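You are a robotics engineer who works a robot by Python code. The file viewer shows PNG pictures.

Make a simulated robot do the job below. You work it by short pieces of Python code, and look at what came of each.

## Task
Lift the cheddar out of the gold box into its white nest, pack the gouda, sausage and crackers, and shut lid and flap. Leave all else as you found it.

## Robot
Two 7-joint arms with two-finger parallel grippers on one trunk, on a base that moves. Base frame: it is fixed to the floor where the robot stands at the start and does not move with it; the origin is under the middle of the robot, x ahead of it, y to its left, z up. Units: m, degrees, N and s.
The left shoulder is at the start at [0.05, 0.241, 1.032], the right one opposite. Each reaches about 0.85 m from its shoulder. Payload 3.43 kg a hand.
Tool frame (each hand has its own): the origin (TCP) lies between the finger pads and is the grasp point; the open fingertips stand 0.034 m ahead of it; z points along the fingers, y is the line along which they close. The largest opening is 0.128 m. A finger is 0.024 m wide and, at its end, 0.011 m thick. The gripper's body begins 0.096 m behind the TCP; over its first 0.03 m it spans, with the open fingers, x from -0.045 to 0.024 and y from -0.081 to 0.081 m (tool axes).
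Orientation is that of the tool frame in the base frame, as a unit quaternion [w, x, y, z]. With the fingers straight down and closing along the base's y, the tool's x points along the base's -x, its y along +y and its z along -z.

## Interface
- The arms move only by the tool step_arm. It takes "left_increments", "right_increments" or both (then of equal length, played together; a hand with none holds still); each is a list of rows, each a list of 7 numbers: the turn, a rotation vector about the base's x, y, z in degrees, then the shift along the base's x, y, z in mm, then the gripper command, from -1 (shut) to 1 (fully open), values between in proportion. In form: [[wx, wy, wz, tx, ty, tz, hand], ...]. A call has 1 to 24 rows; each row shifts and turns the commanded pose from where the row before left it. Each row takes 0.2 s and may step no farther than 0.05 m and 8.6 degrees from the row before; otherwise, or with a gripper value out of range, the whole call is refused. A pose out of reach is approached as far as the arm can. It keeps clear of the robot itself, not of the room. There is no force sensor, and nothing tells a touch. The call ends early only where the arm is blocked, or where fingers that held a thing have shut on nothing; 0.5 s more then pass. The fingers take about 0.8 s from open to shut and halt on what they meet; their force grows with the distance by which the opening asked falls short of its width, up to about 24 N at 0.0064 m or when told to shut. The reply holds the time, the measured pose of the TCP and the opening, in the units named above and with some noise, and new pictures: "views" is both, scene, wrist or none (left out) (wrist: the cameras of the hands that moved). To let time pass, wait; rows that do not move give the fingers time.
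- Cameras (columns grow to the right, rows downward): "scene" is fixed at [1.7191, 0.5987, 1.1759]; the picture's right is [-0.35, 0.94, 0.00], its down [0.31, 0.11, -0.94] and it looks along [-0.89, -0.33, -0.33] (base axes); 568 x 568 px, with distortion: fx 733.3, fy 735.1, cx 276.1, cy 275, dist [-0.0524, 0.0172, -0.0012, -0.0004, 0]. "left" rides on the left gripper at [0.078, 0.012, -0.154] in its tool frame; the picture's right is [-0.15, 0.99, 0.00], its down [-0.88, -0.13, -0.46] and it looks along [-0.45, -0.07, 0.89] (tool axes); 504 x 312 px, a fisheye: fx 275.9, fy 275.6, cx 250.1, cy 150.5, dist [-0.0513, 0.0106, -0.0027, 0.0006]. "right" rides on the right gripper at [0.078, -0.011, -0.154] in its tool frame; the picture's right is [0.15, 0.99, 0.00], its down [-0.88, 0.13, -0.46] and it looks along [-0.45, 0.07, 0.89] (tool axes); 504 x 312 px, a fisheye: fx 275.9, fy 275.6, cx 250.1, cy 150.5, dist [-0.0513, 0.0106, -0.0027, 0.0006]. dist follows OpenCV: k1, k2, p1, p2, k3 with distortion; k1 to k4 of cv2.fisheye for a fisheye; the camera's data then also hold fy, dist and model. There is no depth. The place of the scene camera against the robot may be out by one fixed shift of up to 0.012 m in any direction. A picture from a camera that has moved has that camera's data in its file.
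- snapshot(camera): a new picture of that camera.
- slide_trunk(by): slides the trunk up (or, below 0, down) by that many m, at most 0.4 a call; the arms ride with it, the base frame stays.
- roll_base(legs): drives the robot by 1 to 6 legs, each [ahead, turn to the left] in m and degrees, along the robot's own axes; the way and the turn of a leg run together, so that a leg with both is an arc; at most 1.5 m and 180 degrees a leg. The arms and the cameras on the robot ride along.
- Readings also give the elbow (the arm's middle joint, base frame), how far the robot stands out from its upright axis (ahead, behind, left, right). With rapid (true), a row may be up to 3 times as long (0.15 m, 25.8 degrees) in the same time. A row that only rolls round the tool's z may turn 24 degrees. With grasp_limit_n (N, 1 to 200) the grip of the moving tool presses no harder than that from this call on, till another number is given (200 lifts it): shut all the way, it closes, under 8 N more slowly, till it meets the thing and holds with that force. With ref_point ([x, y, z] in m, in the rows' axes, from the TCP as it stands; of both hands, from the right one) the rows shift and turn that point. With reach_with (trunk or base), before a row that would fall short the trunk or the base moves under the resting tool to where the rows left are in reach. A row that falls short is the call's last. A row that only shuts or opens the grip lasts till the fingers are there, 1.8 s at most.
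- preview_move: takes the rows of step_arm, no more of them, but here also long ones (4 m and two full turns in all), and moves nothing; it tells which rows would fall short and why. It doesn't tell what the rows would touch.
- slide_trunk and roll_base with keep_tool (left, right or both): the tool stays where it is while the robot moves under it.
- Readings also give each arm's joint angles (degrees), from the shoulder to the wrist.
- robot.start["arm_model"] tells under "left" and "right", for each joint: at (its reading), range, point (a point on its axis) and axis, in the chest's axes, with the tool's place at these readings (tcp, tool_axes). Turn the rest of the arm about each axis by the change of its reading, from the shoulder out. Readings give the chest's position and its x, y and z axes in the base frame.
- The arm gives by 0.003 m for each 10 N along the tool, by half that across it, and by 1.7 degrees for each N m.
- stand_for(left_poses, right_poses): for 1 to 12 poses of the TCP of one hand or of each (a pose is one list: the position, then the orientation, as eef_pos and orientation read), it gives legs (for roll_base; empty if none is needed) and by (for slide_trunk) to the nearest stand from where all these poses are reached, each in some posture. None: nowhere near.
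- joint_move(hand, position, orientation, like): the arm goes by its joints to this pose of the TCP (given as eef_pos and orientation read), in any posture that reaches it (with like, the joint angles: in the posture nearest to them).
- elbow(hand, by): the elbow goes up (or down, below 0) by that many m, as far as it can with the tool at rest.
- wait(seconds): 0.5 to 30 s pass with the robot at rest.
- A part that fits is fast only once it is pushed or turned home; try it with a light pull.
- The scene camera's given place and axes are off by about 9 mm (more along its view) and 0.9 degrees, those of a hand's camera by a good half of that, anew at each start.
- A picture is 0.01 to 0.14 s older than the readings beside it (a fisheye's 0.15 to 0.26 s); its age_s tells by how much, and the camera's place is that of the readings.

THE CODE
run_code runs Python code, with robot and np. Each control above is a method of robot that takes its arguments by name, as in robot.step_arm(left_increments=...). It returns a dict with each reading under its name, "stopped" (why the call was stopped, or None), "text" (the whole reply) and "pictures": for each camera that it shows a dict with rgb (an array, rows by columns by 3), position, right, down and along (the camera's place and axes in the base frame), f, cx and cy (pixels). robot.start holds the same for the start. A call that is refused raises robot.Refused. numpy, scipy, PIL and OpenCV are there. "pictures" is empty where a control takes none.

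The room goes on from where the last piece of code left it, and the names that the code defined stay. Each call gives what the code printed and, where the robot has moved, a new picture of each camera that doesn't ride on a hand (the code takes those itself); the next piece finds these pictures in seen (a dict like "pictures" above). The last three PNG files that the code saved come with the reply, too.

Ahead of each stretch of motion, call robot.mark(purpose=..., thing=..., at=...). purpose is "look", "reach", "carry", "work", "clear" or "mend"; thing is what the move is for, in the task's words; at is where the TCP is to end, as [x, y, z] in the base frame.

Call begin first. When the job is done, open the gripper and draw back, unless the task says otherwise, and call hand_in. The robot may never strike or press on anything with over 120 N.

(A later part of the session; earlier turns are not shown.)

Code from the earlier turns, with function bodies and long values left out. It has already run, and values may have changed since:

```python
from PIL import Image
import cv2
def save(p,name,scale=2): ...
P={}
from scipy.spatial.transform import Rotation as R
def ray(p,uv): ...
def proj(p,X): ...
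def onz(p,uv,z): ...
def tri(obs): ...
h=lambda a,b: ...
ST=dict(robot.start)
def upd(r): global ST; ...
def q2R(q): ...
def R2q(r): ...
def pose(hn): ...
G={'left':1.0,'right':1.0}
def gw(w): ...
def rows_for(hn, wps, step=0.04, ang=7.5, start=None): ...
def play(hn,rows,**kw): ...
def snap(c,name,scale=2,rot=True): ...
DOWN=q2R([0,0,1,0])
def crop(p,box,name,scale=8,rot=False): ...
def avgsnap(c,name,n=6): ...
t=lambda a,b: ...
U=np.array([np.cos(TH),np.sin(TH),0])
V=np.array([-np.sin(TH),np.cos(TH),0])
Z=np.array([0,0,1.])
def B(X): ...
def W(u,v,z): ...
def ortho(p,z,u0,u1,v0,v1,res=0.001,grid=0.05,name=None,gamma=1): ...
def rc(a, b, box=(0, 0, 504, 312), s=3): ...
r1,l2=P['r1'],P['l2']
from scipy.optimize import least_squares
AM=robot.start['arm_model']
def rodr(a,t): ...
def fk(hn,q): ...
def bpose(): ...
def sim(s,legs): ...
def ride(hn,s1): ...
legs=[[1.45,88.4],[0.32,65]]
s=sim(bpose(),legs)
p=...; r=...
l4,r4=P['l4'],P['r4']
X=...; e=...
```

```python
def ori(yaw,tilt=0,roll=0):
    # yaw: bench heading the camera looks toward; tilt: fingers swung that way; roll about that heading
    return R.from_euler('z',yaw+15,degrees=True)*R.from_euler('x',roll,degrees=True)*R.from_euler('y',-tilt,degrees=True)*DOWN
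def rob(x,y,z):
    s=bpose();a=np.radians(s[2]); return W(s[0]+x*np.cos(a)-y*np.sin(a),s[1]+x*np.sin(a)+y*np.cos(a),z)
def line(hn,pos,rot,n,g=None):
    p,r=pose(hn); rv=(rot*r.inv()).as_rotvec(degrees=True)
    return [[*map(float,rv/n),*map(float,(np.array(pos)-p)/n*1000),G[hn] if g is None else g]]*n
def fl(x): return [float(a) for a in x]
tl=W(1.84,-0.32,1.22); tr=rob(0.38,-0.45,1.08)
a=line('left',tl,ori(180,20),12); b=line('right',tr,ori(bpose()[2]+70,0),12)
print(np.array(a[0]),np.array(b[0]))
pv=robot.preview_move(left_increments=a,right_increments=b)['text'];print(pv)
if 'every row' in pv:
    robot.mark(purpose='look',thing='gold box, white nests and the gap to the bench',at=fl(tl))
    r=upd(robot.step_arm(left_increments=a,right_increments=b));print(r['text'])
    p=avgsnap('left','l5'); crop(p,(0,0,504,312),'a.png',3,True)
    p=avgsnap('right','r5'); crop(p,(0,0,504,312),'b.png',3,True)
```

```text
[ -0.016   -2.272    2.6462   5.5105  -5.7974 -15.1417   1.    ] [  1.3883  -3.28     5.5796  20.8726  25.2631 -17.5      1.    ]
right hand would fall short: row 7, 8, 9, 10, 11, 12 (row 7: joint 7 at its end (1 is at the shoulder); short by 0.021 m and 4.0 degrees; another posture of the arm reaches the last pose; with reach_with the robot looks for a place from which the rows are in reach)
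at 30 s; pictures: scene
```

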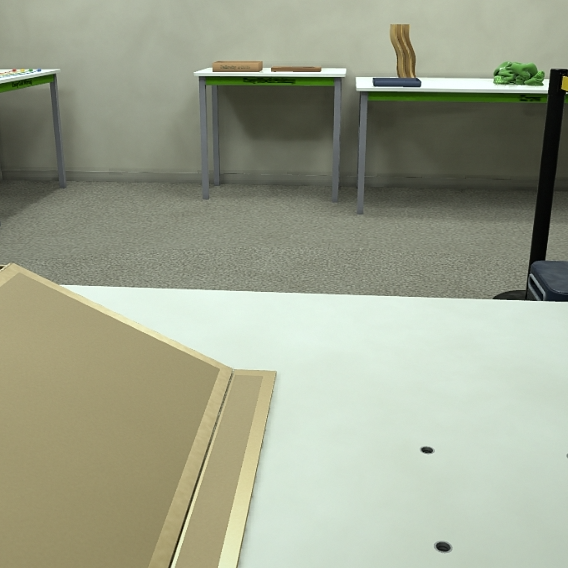

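```python
tr=rob(0.36,-0.16,1.08)
b=line('right',tr,ori(bpose()[2]-75,0),12)
pv=robot.preview_move(left_increments=a,right_increments=b)['text'];print(pv)
if 'every row' in pv:
    robot.mark(purpose='look',thing='gold box, white nests and the gap to the bench',at=fl(tl))
    r=upd(robot.step_arm(left_increments=a,right_increments=b));print(r['text'])
    p=avgsnap('left','l5'); crop(p,(0,0,504,312),'a.png',3,True)
    p=avgsnap('right','r5'); crop(p,(0,0,504,312),'b.png',3,True)
```

```text
every row is in reach
time_s: 32.5
left_eef_pos: [1.8607, 0.1674, 1.2197]
left_orientation: [0.021, 0.976, 0.131, -0.176]
left_grip_width: 0.1283
left_joint angles: [-26.1, 130.8, 38.0, 74.9, 111.8, -86.6, 37.6]
left_elbow: [2.2134, 0.0883, 1.3658]
right_eef_pos: [2.1494, 0.7433, 1.0797]
right_orientation: [-0.002, 0.725, -0.689, -0.002]
right_grip_width: 0.1282
right_joint angles: [120.0, 43.9, -97.1, 118.7, -64.7, 92.2, -31.2]
right_elbow: [2.3061, 0.997, 1.2964]
left joints allow a turn about the tool's z of: [210.0, -140.0]
right joints allow a turn about the tool's z of: [230.0, -150.0]
trunk travel left (down, up): [-0.352, 0.049]
robot x, y, heading: [2.4673, 0.5127, 167.9]
stands out: [0.573, 0.28, 0.541, 0.503]
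chest position: [2.4649, 0.5109, 1.1798]
chest axes: [[-0.9775, 0.2111, -0.0001], [-0.2111, -0.9775, -0.0001], [-0.0001, 0.0, 1.0]]
at 32 s; pictures: scene, a.png, b.png
```

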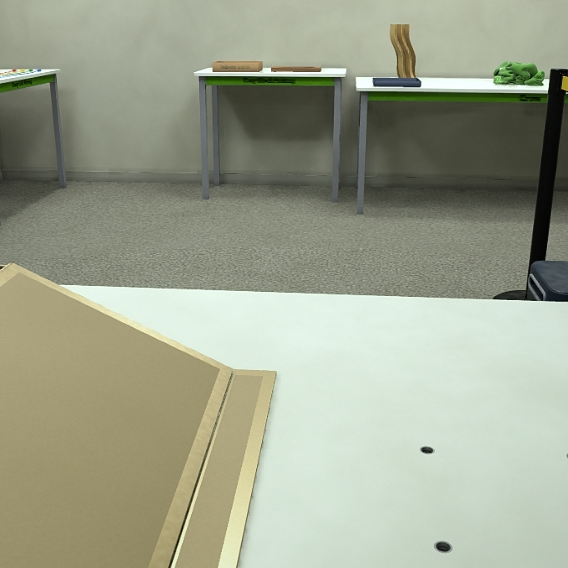

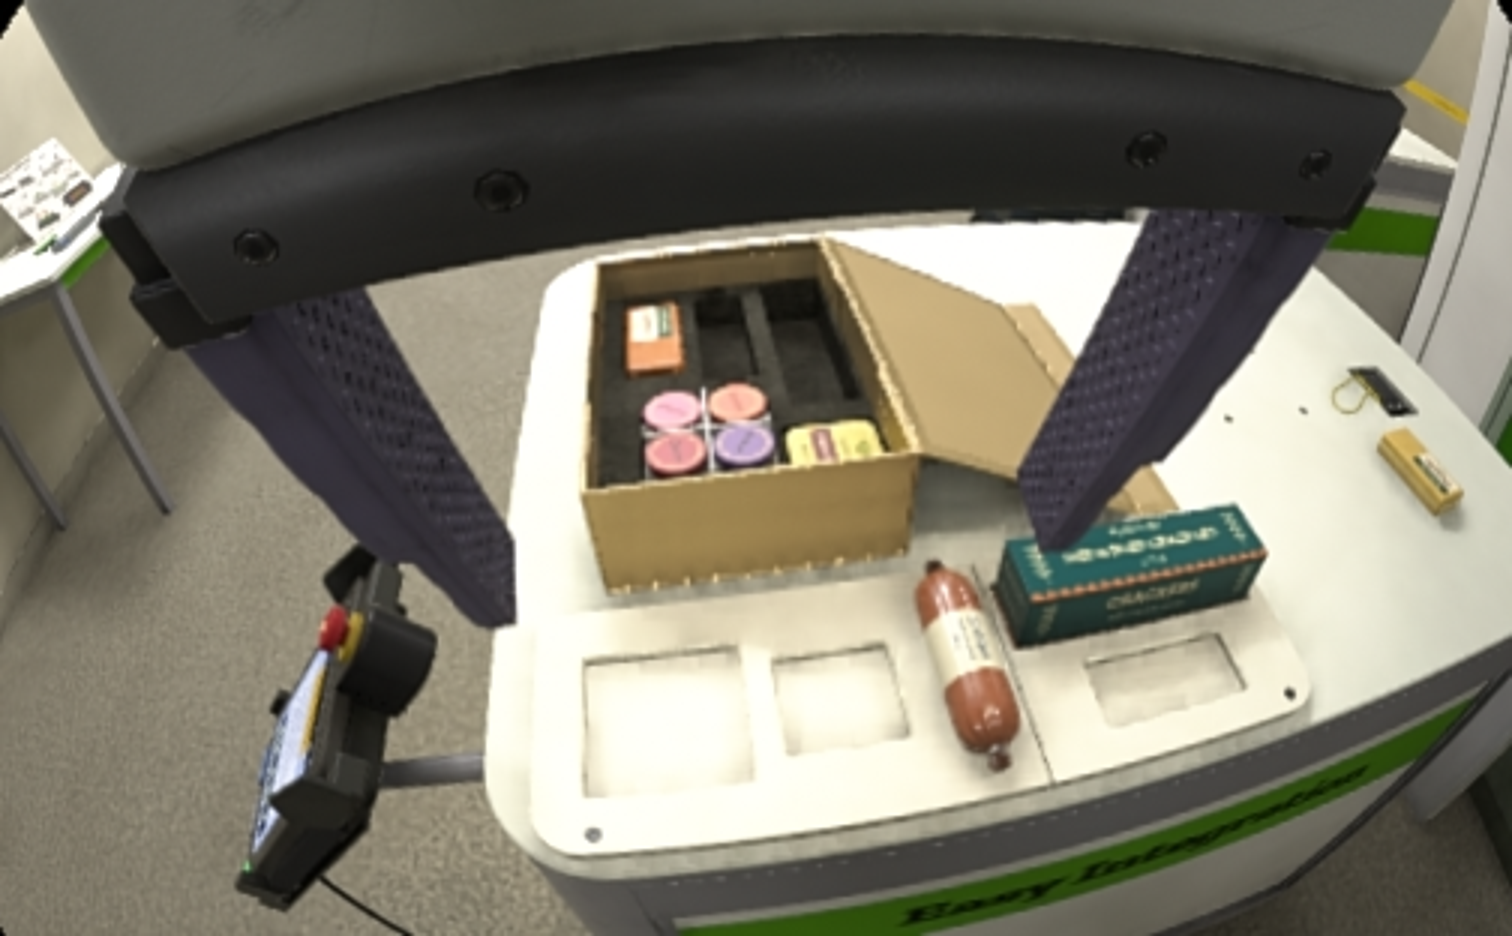

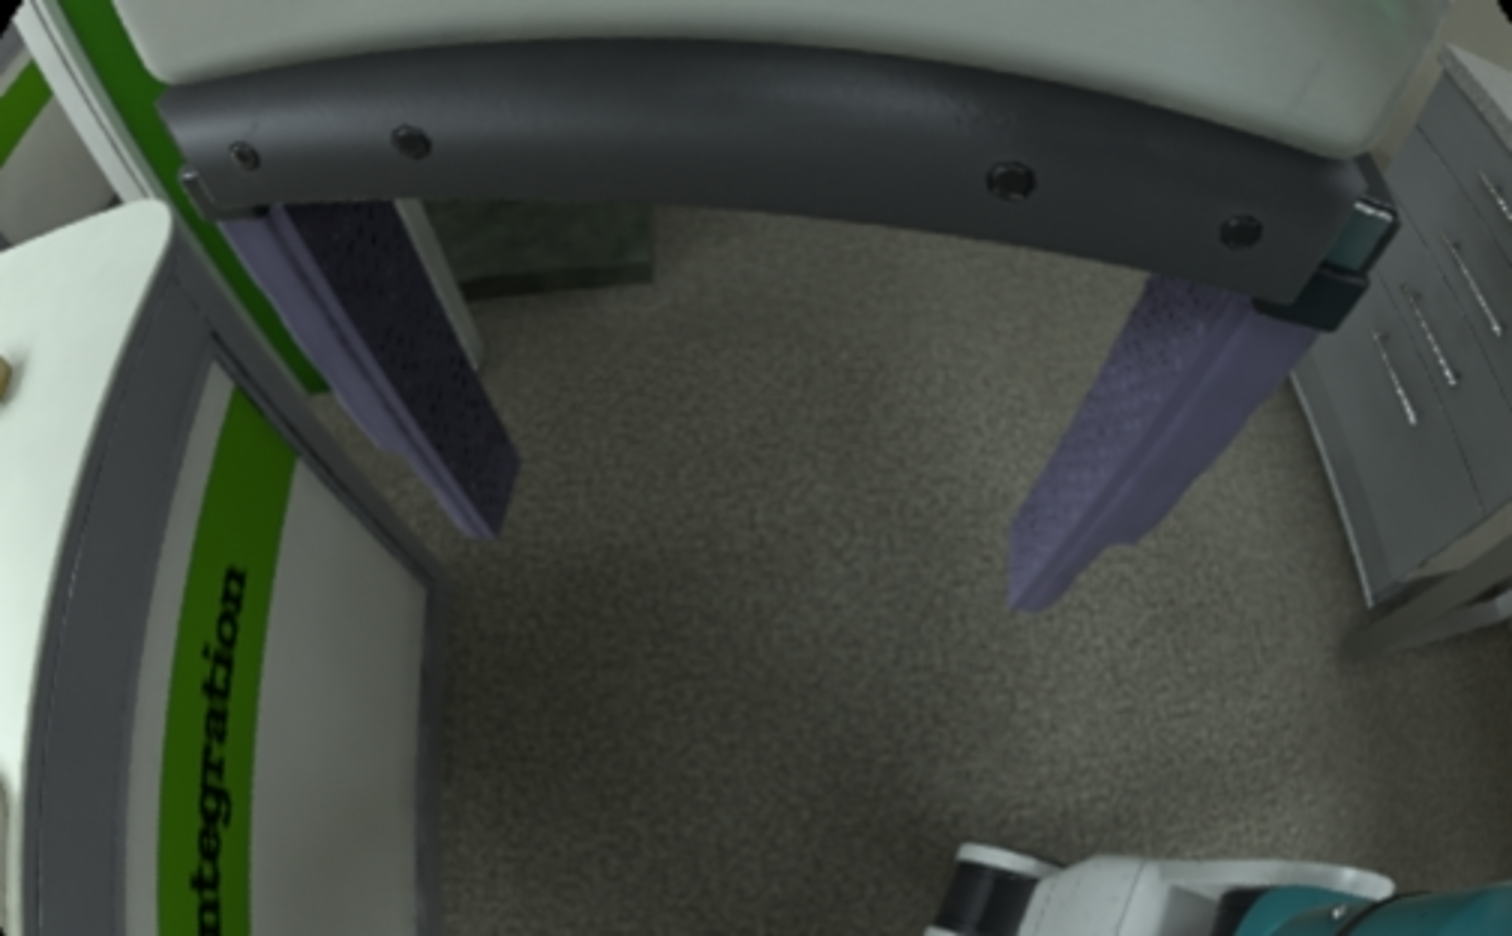

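```python
l5,r5=P['l5'],P['r5']
def torob(X):
    s=bpose();a=np.radians(s[2]);d=B(X)[:2]-s[:2];return np.array([d[0]*np.cos(a)+d[1]*np.sin(a),-d[0]*np.sin(a)+d[1]*np.cos(a),X[2]])
print(torob(r5['position']))
for a in [(960,847),(925,932),(1100,857),(1390,880)]:
    print(a,[torob(onz(r5,rc(*a),z)) for z in [0,.2,.3,.4,.5,.7]])
print('cab foot',[B(onz(r5,rc(*a),0)) for a in [(445,600),(442,750),(443,930)]])
print('top edge',[B(onz(r5,rc(*a),.857)) for a in [(22,930),(35,680),(90,430)]])
print('pillar',B(onz(r5,rc(652,280),0)),'banner',B(onz(r5,rc(480,365),0)))
ortho(l5,.865,1.15,1.85,-.6,.15,.0007,.05,'a.png')
q=dict(l5); q['rgb']=(255*(q['rgb']/255.)**0.55).astype(np.uint8); crop(q,(190,140,320,240),'b.png',11,True)
crop(l5,(5,125,65,195),'c.png',12,True)
for n,a,b in [('box nr top',(88,480),(596,263)),('hinge n',(230,470),(826,238)),('hinge f',(157,608),(918,452)),('box fl bot',(167,692),(906,553)),('box fr bot',(14,693),(607,592)),('crk top fl',(416,711),(1267,551)),('crk top nl',(408,671),(1235,504)),('crk top fr',(188,716),(1030,599)),('crk bot fr',(204,760),(1018,646)),('crk bot fl',(417,752),(1247,596)),('nest nr',(240,780),(1086,657)),('nest nl',(371,777),(1218,633)),('nest fr',(235,824),(1113,727)),('nest fl',(368,820),(1247,690)),('saus tip',(137,823),(1000,763))]:
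    X,e=tri([(r4,rc(*a)),(l5,rc(*b))]); print(n,B(X),e)
```

```text
[ 0.3279 -0.0873  1.2345]
(960, 847) [array([ 0.0627, -0.2316,  0.    ]), array([ 0.1057, -0.2082,  0.2   ]), array([ 0.1271, -0.1965,  0.3   ]), array([ 0.1486, -0.1848,  0.4   ]), array([ 0.1701, -0.1732,  0.5   ]), array([ 0.2131, -0.1498,  0.7   ])]
(925, 932) [array([ 0.0628, -0.0902,  0.    ]), array([ 0.1058, -0.0897,  0.2   ]), array([ 0.1272, -0.0895,  0.3   ]), array([ 0.1487, -0.0893,  0.4   ]), array([ 0.1702, -0.089 ,  0.5   ]), array([ 0.2131, -0.0886,  0.7   ])]
(1100, 857) [array([-0.1638, -0.2842,  0.    ]), array([-0.0842, -0.2523,  0.2   ]), array([-0.0443, -0.2364,  0.3   ]), array([-0.0045, -0.2204,  0.4   ]), array([ 0.0353, -0.2045,  0.5   ]), array([ 0.115 , -0.1726,  0.7   ])]
(1390, 880) [array([-0.8168, -0.3788,  0.    ]), array([-0.6313, -0.3316,  0.2   ]), array([-0.5386, -0.308 ,  0.3   ]), array([-0.4459, -0.2843,  0.4   ]), array([-0.3532, -0.2607,  0.5   ]), array([-0.1677, -0.2135,  0.7   ])]
cab foot [array([1.771 , 0.5337, 0.    ]), array([1.7788, 0.2794, 0.    ]), array([ 1.7776, -0.0141,  0.    ])]
top edge [array([ 1.7934, -0.009 ,  0.857 ]), array([1.7931, 0.1627, 0.857 ]), array([1.7892, 0.3527, 0.857 ])]
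pillar [2.1225 1.1868 0.    ] banner [1.7879 1.0077 0.    ]
box nr top [ 1.1887 -0.4147  0.9559] [np.float64(0.1), np.float64(0.1)]
hinge n [ 1.2008 -0.1754  0.9604] [np.float64(0.0), np.float64(0.0)]
hinge f [ 1.5436 -0.1785  0.9595] [np.float64(0.8), np.float64(1.1)]
box fl bot [ 1.5648 -0.1868  0.8771] [np.float64(0.4), np.float64(0.6)]
box fr bot [ 1.5441 -0.4152  0.857 ] [np.float64(0.9), np.float64(1.4)]
crk top fl [1.657  0.0859 0.9146] [np.float64(0.5), np.float64(0.6)]
crk top nl [1.6079 0.0801 0.9204] [np.float64(0.7), np.float64(0.8)]
crk top fr [ 1.6575 -0.1275  0.9191] [np.float64(0.8), np.float64(1.0)]
crk bot fr [ 1.6602 -0.127   0.8701] [np.float64(0.9), np.float64(1.2)]
crk bot fl [1.6645 0.0799 0.8731] [np.float64(1.0), np.float64(1.1)]
nest nr [ 1.6867 -0.0842  0.8735] [np.float64(0.2), np.float64(0.2)]
nest nl [1.6883 0.0372 0.869 ] [np.float64(1.0), np.float64(1.2)]
nest fr [ 1.7422 -0.0834  0.8716] [np.float64(1.0), np.float64(1.4)]
nest fl [1.7435 0.0348 0.8719] [np.float64(1.5), np.float64(1.7)]
saus tip [ 1.7537 -0.173   0.8831] [np.float64(0.9), np.float64(1.3)]
at 32 s; pictures: a.png, b.png, c.png
```

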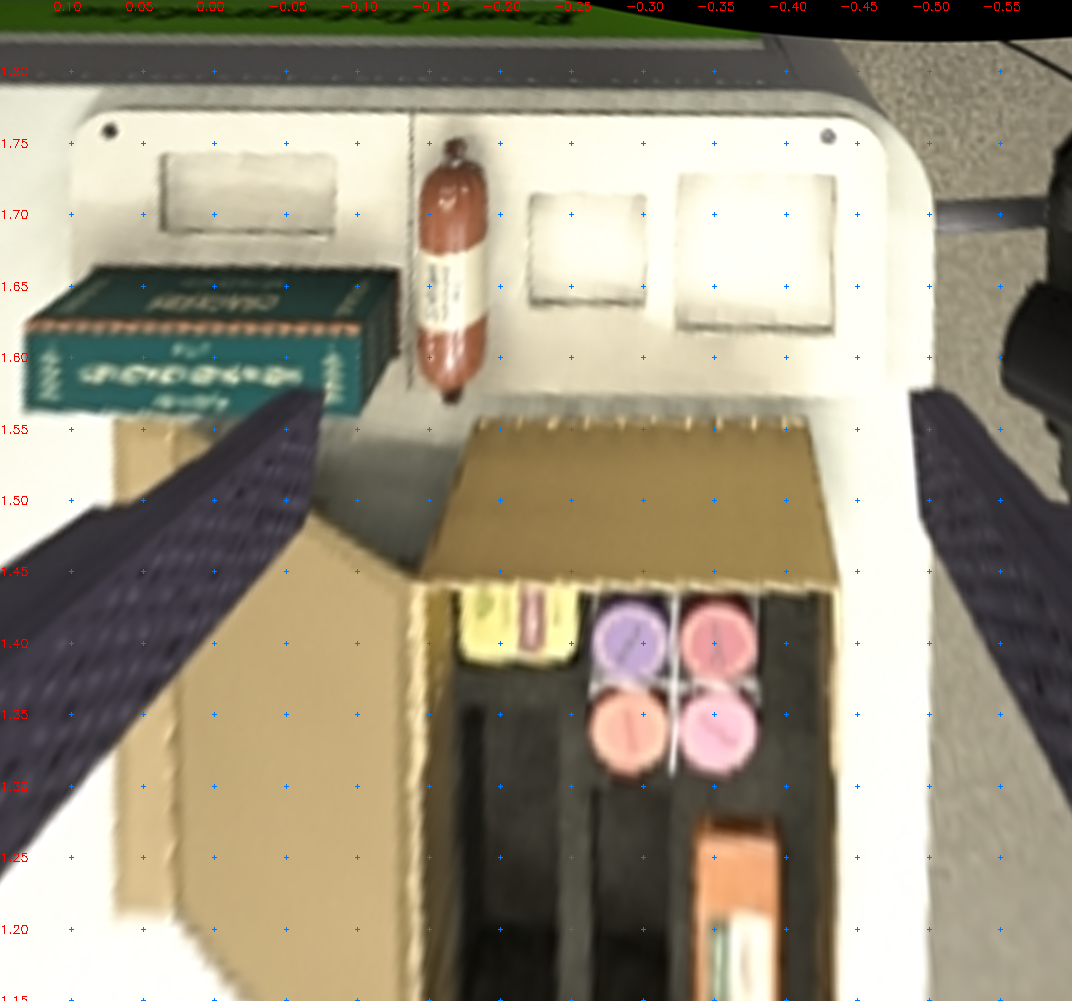

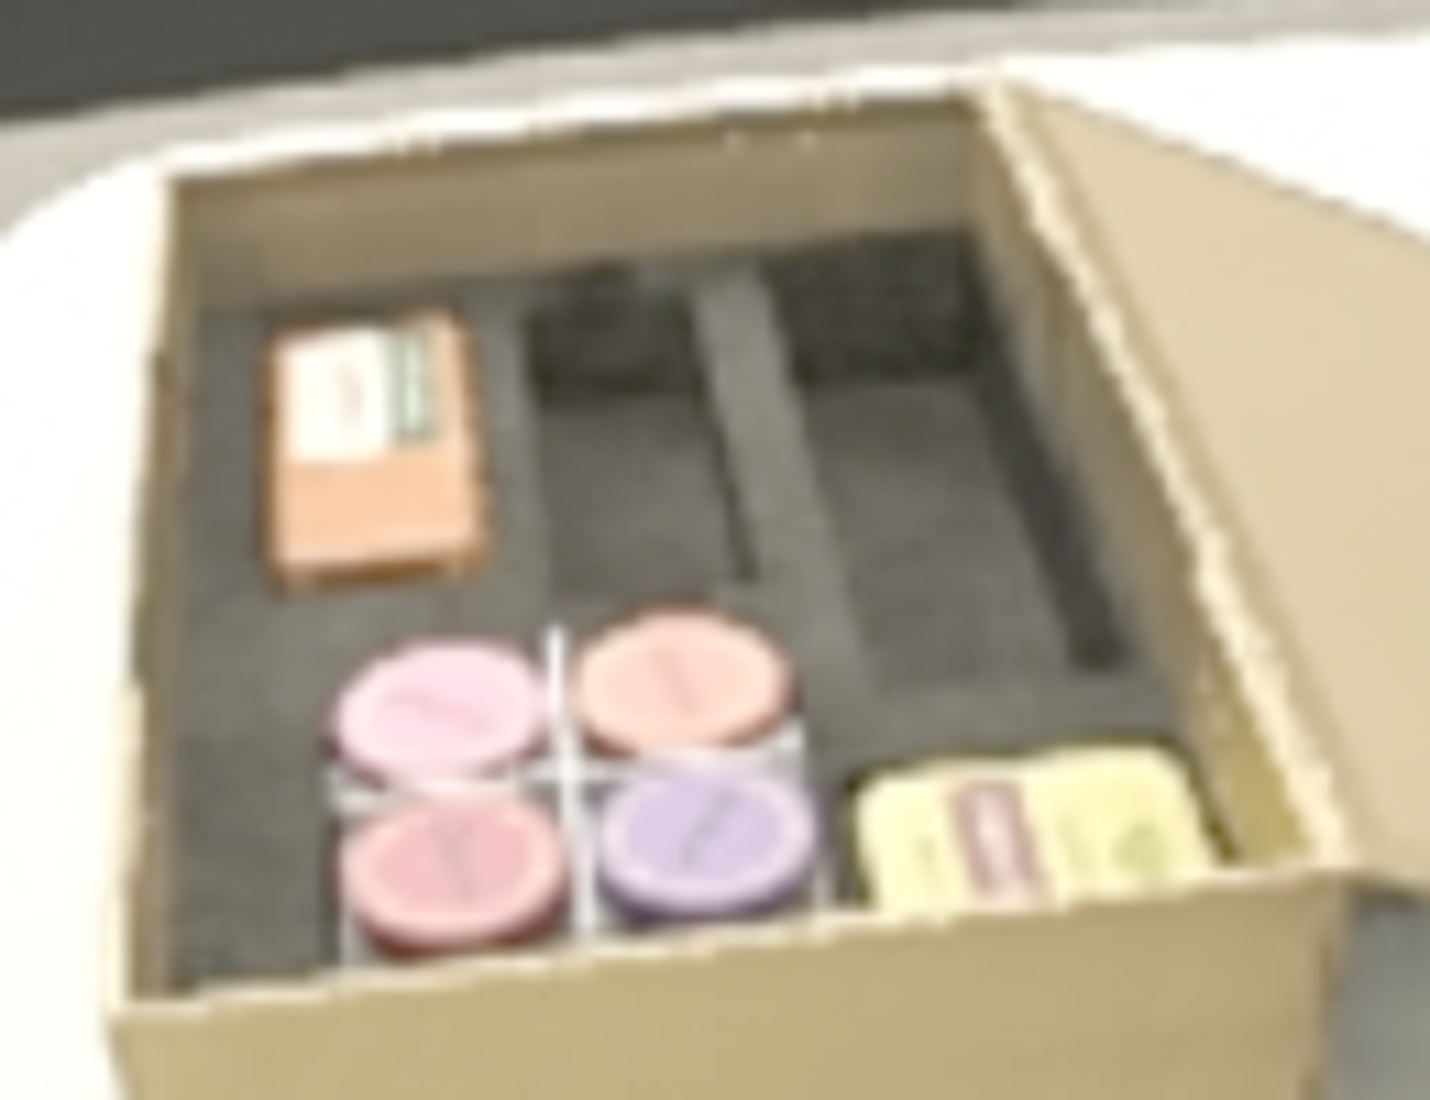

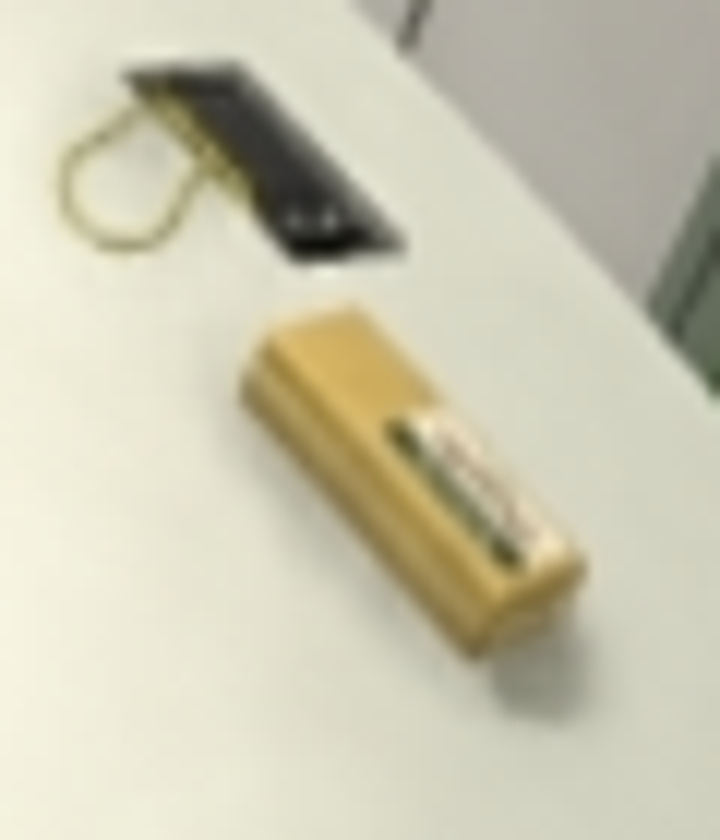

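```python
X,e=tri([(r1,rc(845,390)),(l2,rc(964,498)),(l5,rc(333,628))]);print('estop',B(X),e)
X,e=tri([(r1,rc(835,386)),(l2,rc(942,494))]);print('top',B(X),e)
def ik(hn,pos,rot,s,cz,q0,w=0.0004):
    a=np.radians(s[2]+15); Rc=rodr([0,0,1],a); c=W(s[0],s[1],cz)
    pt=Rc.T@(np.array(pos)-c); Rt=Rc.T@rot.as_matrix(); rg=np.array(AM[hn]['range'])
    def f(q):
        p,Rm,_=fk(hn,q); return np.r_[(p-pt)*100,R.from_matrix(Rm@Rt.T).as_rotvec()*30,w*(q-q0)]
    r=least_squares(f,np.clip(q0,rg[:,0]+3.1,rg[:,1]-3.1),bounds=(rg[:,0]+3,rg[:,1]-3))
    return r.x,np.linalg.norm(r.fun[:6])
s=[2.09,-0.45,90];q=np.array(ST['left_joint angles'])
for n,ps,ro in [('ched',(1.29,-.365,.94),ori(180)),('up',(1.29,-.365,1.05),ori(180)),('nest up',(1.715,-.025,1.03),ori(90)),('nest',(1.715,-.025,.915),ori(90)),('saus',(1.66,-.17,.915),ori(180)),('saus up',(1.66,-.17,1.04),ori(180)),('crk',(1.63,-.02,.94),ori(90)),('crk up',(1.315,-.215,1.07),ori(180))]:
    q,e=ik('left',W(*ps),ro,s,1.18,q); print(n,q.round(),round(e,3))
s0=bpose(); d=np.array([2.10,-0.45])-s0[:2]; hd=np.degrees(np.arctan2(d[1],d[0]))%360
legs=[[0,float(hd-s0[2])],[float(np.linalg.norm(d)),0]]; print(legs)
if B(X)[2]<1.005:
    robot.mark(purpose='reach',thing='cheddar in the gold box',at=ride('left',sim(s0,legs)[-1]))
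    r=upd(robot.roll_base(legs=legs));print(r['text'][-250:]);print(bpose())
    p=avgsnap('right','r6'); crop(p,(0,0,504,312),'b.png',3,True)
```

```text
estop [ 1.6492 -0.5859  0.9719] [np.float64(0.9), np.float64(0.5), np.float64(3.9)]
top [ 1.717  -0.5903  0.9631] [np.float64(0.3), np.float64(0.3)]
ched [ -63.   66.   86.   55.   69. -100.   30.] 0.0
up [ -63.   74.  105.   48.   55. -112.   24.] 2.665
nest up [-63. 111.  73. 104. 101. -96.  34.] 0.0
nest [-63. 113.  51. 106.  96. -74.  34.] 0.0
saus [-63.  76.  61. 129.  83. -92. 117.] 0.0
saus up [ -54.   81.   78.  126.  100. -112.  120.] 0.0
crk [-63. 105.  57.  96.  96. -82.  19.] 0.0
crk up [  14.   92.   16.   45.   69. -112.   41.] 0.002
[[0, 63.49994215615891], [0.5167451996947063, 0]]
el left (down, up): [-0.352, 0.049]
robot x, y, heading: [2.1429, 0.1011, -127.6]
stands out: [0.573, 0.28, 0.541, 0.503]
chest position: [2.1443, 0.0996, 1.1809]
chest axes: [[-0.6135, -0.7897, 0.0005], [0.7897, -0.6135, 0.0], [0.0003, 0.0004, 1.0]]
[   2.096   -0.457 -142.6  ]
at 38 s; pictures: scene, b.png
```

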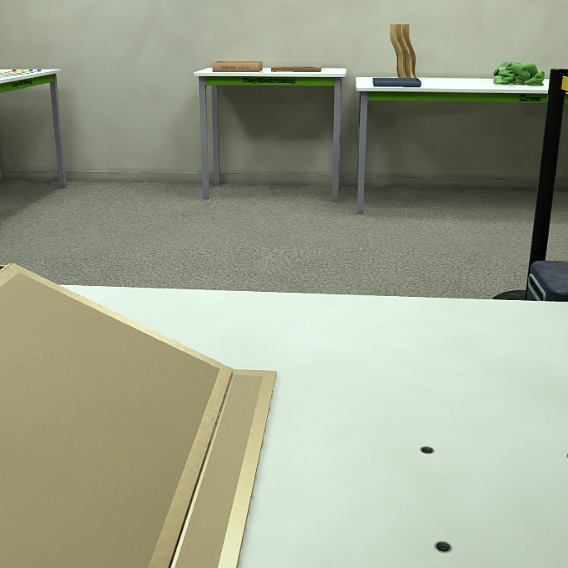

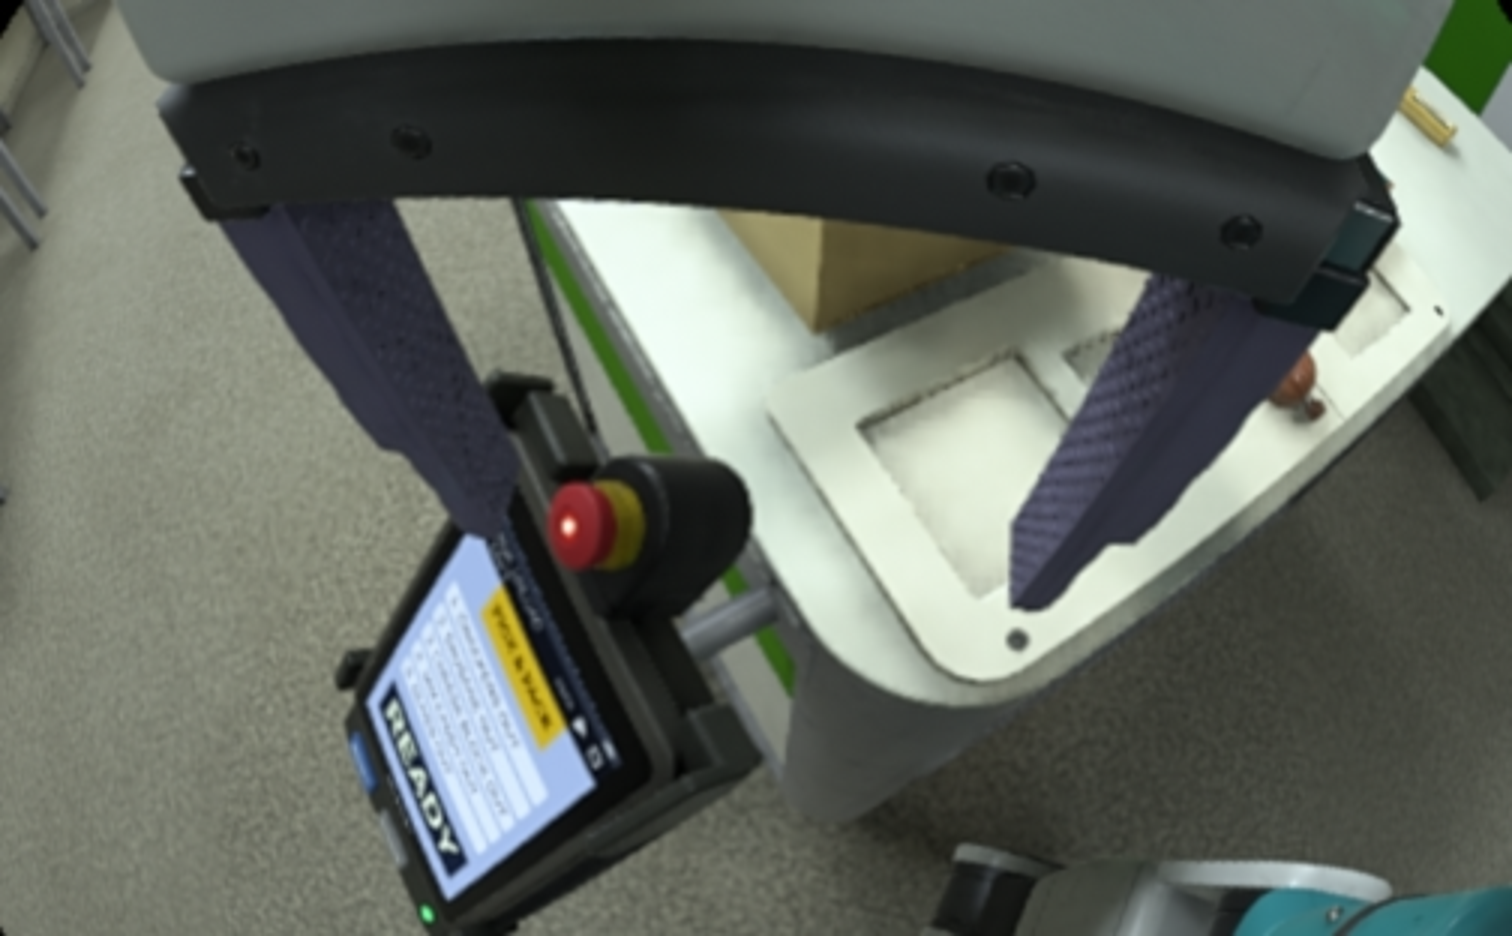

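```python
r6=P['r6']
X,e=tri([(r6,rc(580,525)),(l5,rc(333,628))]);print('estop',B(X),e)
X,e=tri([(r6,rc(1017,639)),(l5,rc(593,834))]);print('screw',B(X),e)
X,e=tri([(r6,rc(1439,311)),(l5,rc(1289,693))]);print('screw',B(X),e)
X,e=tri([(r6,rc(427,914)),(l5,rc(246,867))]);print('led',B(X),e)
pc=[B(onz(r6,rc(755,765),z)) for z in (.86,.9,.94)]+[B(onz(r6,rc(520,925),z)) for z in (.70,.75)];print(np.array(pc))
print('edge',B(onz(r6,rc(1250,530),.857)),B(onz(r6,rc(1450,338),.857)))
if max(x[0] for x in pc)<1.82:
    s0=bpose(); legs=[[0,float(90-s0[2]%360)]]
    robot.mark(purpose='reach',thing='cheddar in the gold box',at=ride('left',sim(s0,legs)[-1]))
    upd(robot.slide_trunk(by=0.035))
    r=upd(robot.roll_base(legs=legs));print(r['text']);print(bpose())
    p=avgsnap('left','l7'); crop(p,(0,0,504,312),'a.png',3,True)
```

```text
estop [ 1.6463 -0.582   0.9639] [np.float64(1.2), np.float64(0.7)]
screw [ 1.7543 -0.4273  0.87  ] [np.float64(1.6), np.float64(1.2)]
screw [1.7593 0.0665 0.8757] [np.float64(1.4), np.float64(1.6)]
led [ 1.7218 -0.7893  0.7274] [np.float64(1.2), np.float64(0.8)]
[[ 1.7392 -0.5611  0.86  ]
 [ 1.744  -0.5637  0.9   ]
 [ 1.7488 -0.5662  0.94  ]
 [ 1.7475 -0.7401  0.7   ]
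 [ 1.751  -0.7256  0.75  ]]
edge [ 1.7797 -0.2556  0.857 ] [1.779  0.0885 0.857 ]
time_s: 45.3
left_eef_pos: [1.5595, 0.4766, 1.2549]
left_orientation: [-0.069, 0.903, -0.394, -0.16]
left_grip_width: 0.1283
left_joint angles: [-26.2, 131.3, 37.7, 74.4, 112.1, -86.7, 37.5]
left_elbow: [1.6535, 0.1311, 1.4013]
right_eef_pos: [2.2028, 0.4876, 1.1154]
right_orientation: [0.002, -0.264, 0.964, 0.001]
right_grip_width: 0.1282
right_joint angles: [120.0, 43.8, -97.0, 118.5, -64.6, 92.4, -31.3]
right_elbow: [2.4985, 0.4656, 1.3348]
trunk travel left (down, up): [-0.386, 0.015]
robot x, y, heading: [2.1433, 0.099, 105.8]
stands out: [0.573, 0.28, 0.541, 0.503]
chest position: [2.1422, 0.0994, 1.2144]
chest axes: [[-0.2656, 0.9641, 0.0001], [-0.9641, -0.2656, -0.0001], [-0.0001, -0.0001, 1.0]]
[ 2.0959 -0.4591 90.8   ]
at 45 s; pictures: scene, a.png
```

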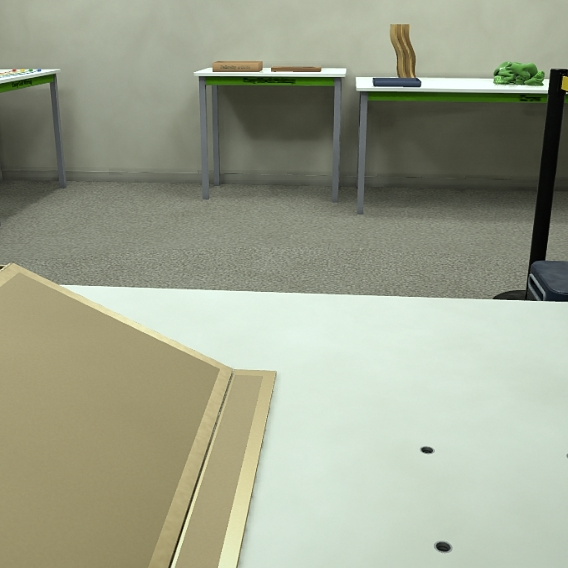

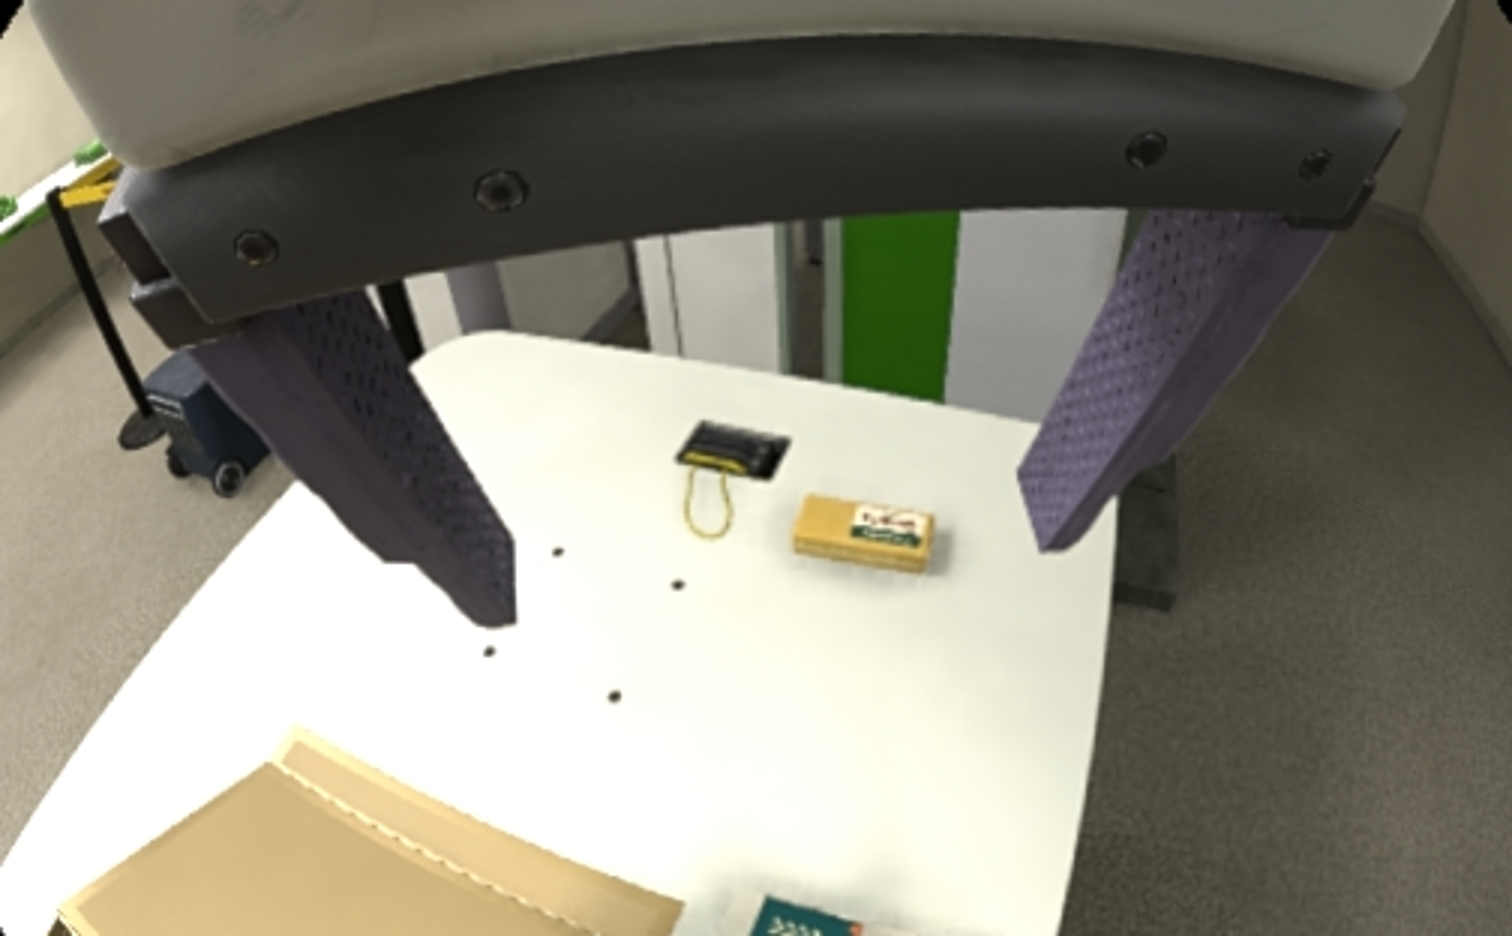

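```python
def go(wps,hn='left',step=0.04,ang=7.5,**kw):
    w=[((W(*x[0]) if x[0] is not None else None),)+tuple(x[1:]) for x in wps]
    rows=rows_for(hn,w,step,ang)
    pv=robot.preview_move(**{hn+'_increments':rows[:24]})['text']
    if 'every row' not in pv: print('NOT MOVED:',pv); return None
    r=play(hn,rows,**kw); print('  bench',B(ST[hn+'_eef_pos']),'elbow',B(ST[hn+'_elbow']),'chest',ST['chest position'][2]); return r
def look(name,gam=1,n=6,c='left'):
    p=avgsnap(c,name,n); q=dict(p); q['rgb']=(255*(q['rgb']/255.)**gam).astype(np.uint8); crop(q,(0,0,504,312),name+'.png',3,True); return p
def mark(pu,th,b): robot.mark(purpose=pu,thing=th,at=fl(W(*b)))
crop(P['l7'],(180,112,250,156),'b.png',12,True)
mark('reach','cheddar',(1.29,-.365,.94))
go([((1.47,-.24,1.09),ori(172,5),1)])
look('l8',.6);
```

```text
left [1.4793, 0.1491, 1.0901] [0.002, 0.997, 0.06, -0.045] w 0.1283 j [54.2, 122.0, -53.8, 101.4, 103.9, -88.8, 66.9] t 48.5
  bench [ 1.4675 -0.2389  1.0901] elbow [ 1.586  -0.5271  1.3117] chest 1.2151
at 48 s; pictures: scene, b.png, l8.png
```

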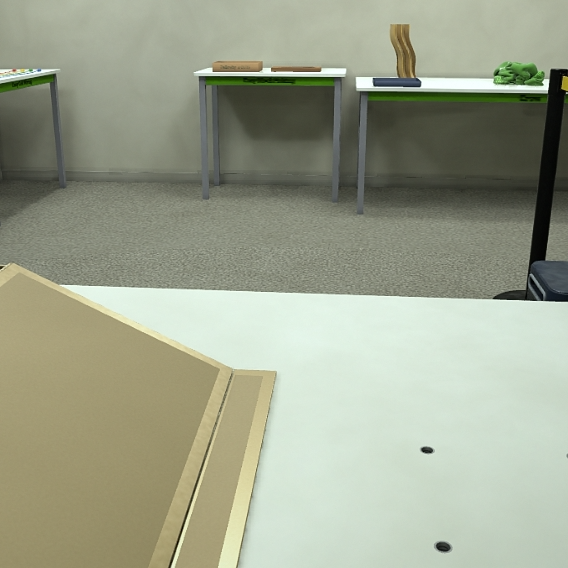

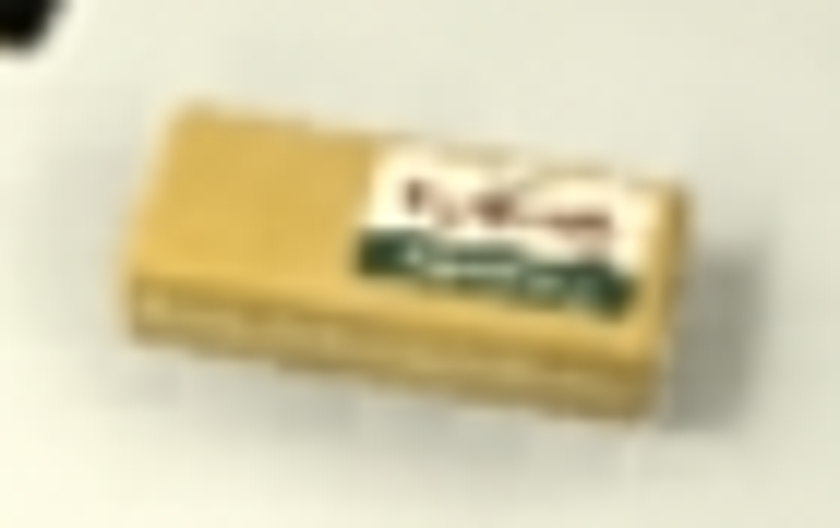

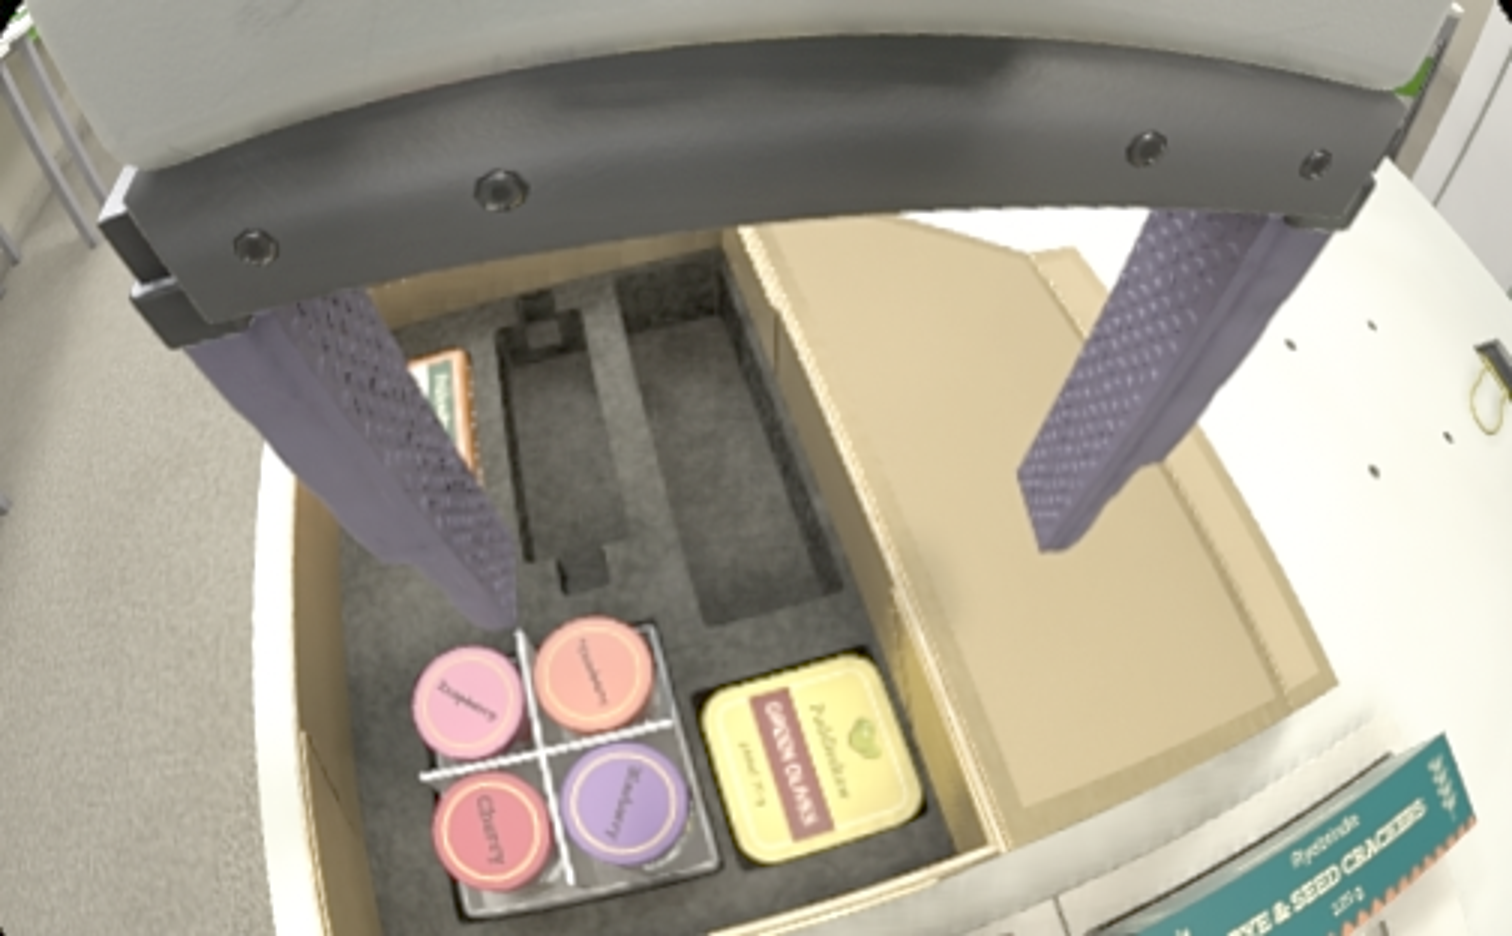

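```python
go([((1.315,-.362,1.02),ori(180,0),gw(.064))])
look('l9',.6);
```

```text
left [1.366, -0.0097, 1.0201] [0.0, 0.992, 0.129, 0.003] w 0.0646 j [60.0, 117.4, -77.4, 62.3, 108.7, -84.0, 35.0] t 50.2
  bench [ 1.3169 -0.3629  1.0201] elbow [ 1.5721 -0.5167  1.2814] chest 1.2151
at 50 s; pictures: scene, l9.png
```

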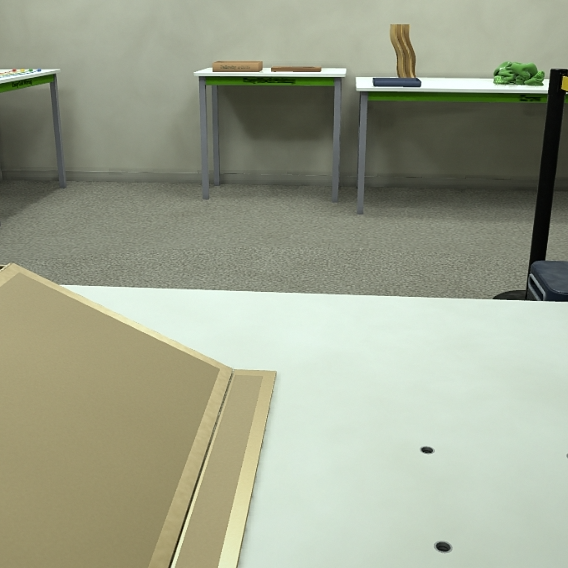

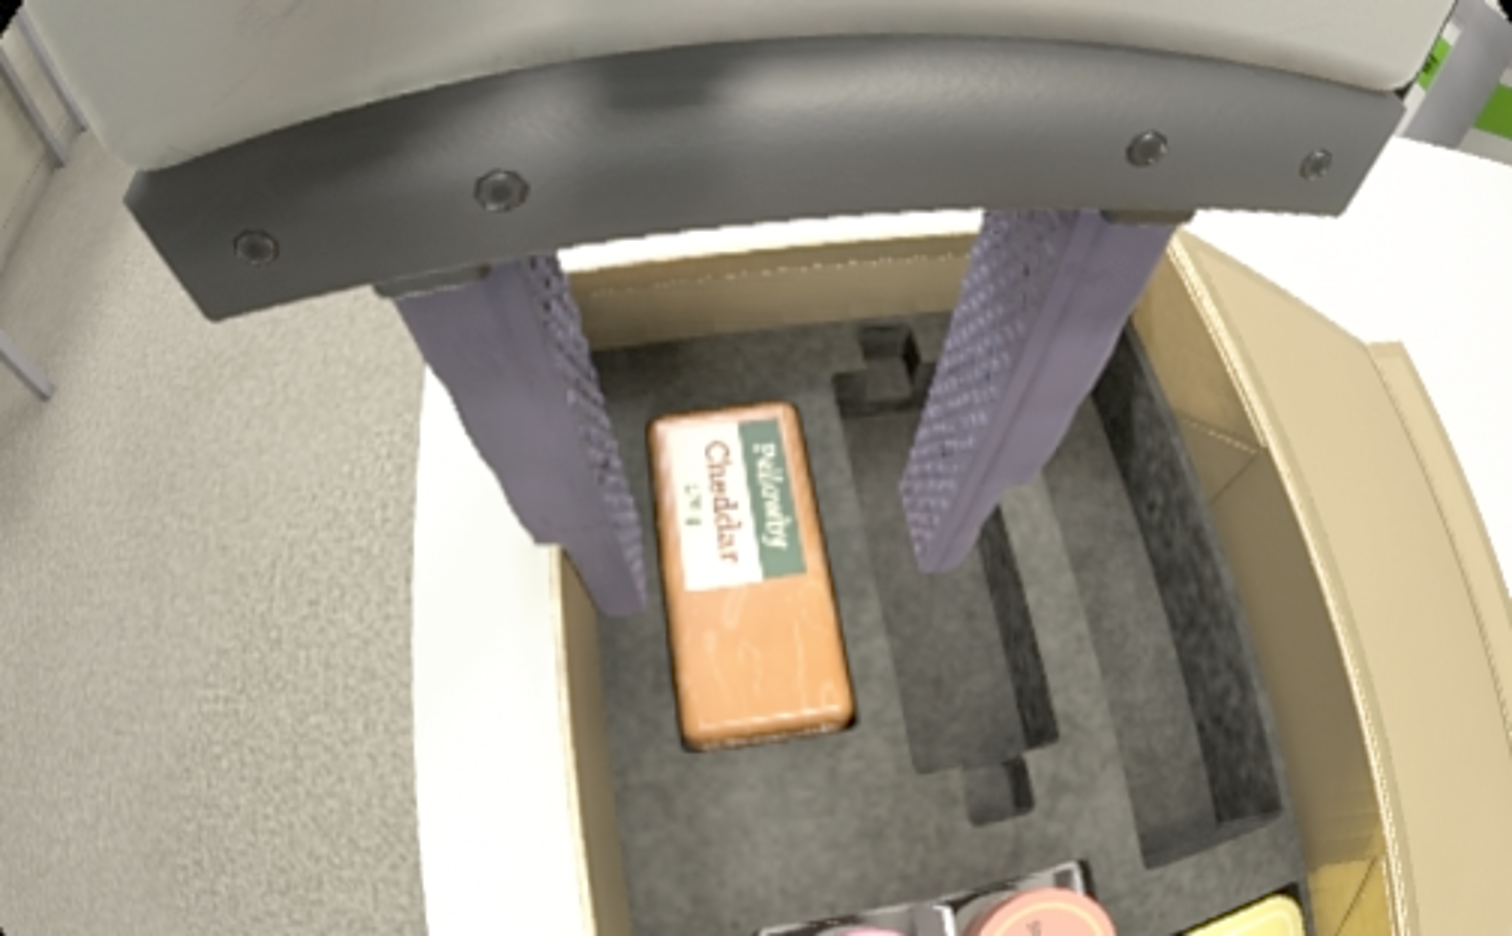

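```python
def big(p,gam=.6,s=3):
    im=(255*(p['rgb']/255.)**gam).astype(np.uint8)[::-1,::-1]
    return cv2.resize(im,None,fx=s,fy=s,interpolation=cv2.INTER_CUBIC)
def zoom(p,box,name,gam=.6,k=3,pts=None,lines=None):
    # box in rotated 3x coords
    im=big(p,gam,3*k); x0,y0,x1,y1=box
    if lines is not None:
        for ln in lines: cv2.polylines(im,[np.round(((np.array(ln)+.5)*k-.5)*8).astype(np.int32)],False,(0,255,255),1,cv2.LINE_AA,3)
    if pts is not None:
        for a in pts: cv2.drawMarker(im,(int(round((a[0]+.5)*k-.5)),int(round((a[1]+.5)*k-.5))),(255,0,0),cv2.MARKER_CROSS,11,1)
    im=im[y0*k:y1*k,x0*k:x1*k].copy()
    for x in range((x0//50+1)*50,x1,50):
        cv2.putText(im,str(x),((x-x0)*k-14,12),0,.45,(255,0,0),1)
        for y in range((y0//50+1)*50,y1,50): cv2.circle(im,((x-x0)*k+k//2,(y-y0)*k+k//2),1,(0,120,255),-1)
    for y in range((y0//50+1)*50,y1,50): cv2.putText(im,str(y),(0,(y-y0)*k+5),0,.45,(255,0,0),1)
    Image.fromarray(im).save(name)
def pj(p,Xb):
    Xb=np.array(Xb,float).reshape(-1,3); uv=proj(p,Xb[:,:1]*U+Xb[:,1:2]*V+Xb[:,2:]*Z)
    return np.stack([1511.5-(uv[:,0]+.5)*3,935.5-(uv[:,1]+.5)*3],1)
l8,l9,l7=P['l8'],P['l9'],P['l7']
p0,r0=pose('left'); w=ST['left_grip_width']
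tips=[B(p0+r0.apply([x,y,.034])) for x in(.012,-.012) for y in (w/2,-w/2,w/2+.011,-w/2-.011)]
zoom(l9,(520,300,1000,640),'a.png',pts=pj(l9,tips))
zoom(l9,(840,636,1340,936),'b.png',.5)
zoom(l8,(420,230,900,670),'c.png',.45)
```

```text
at 50 s; pictures: a.png, b.png, c.png
```

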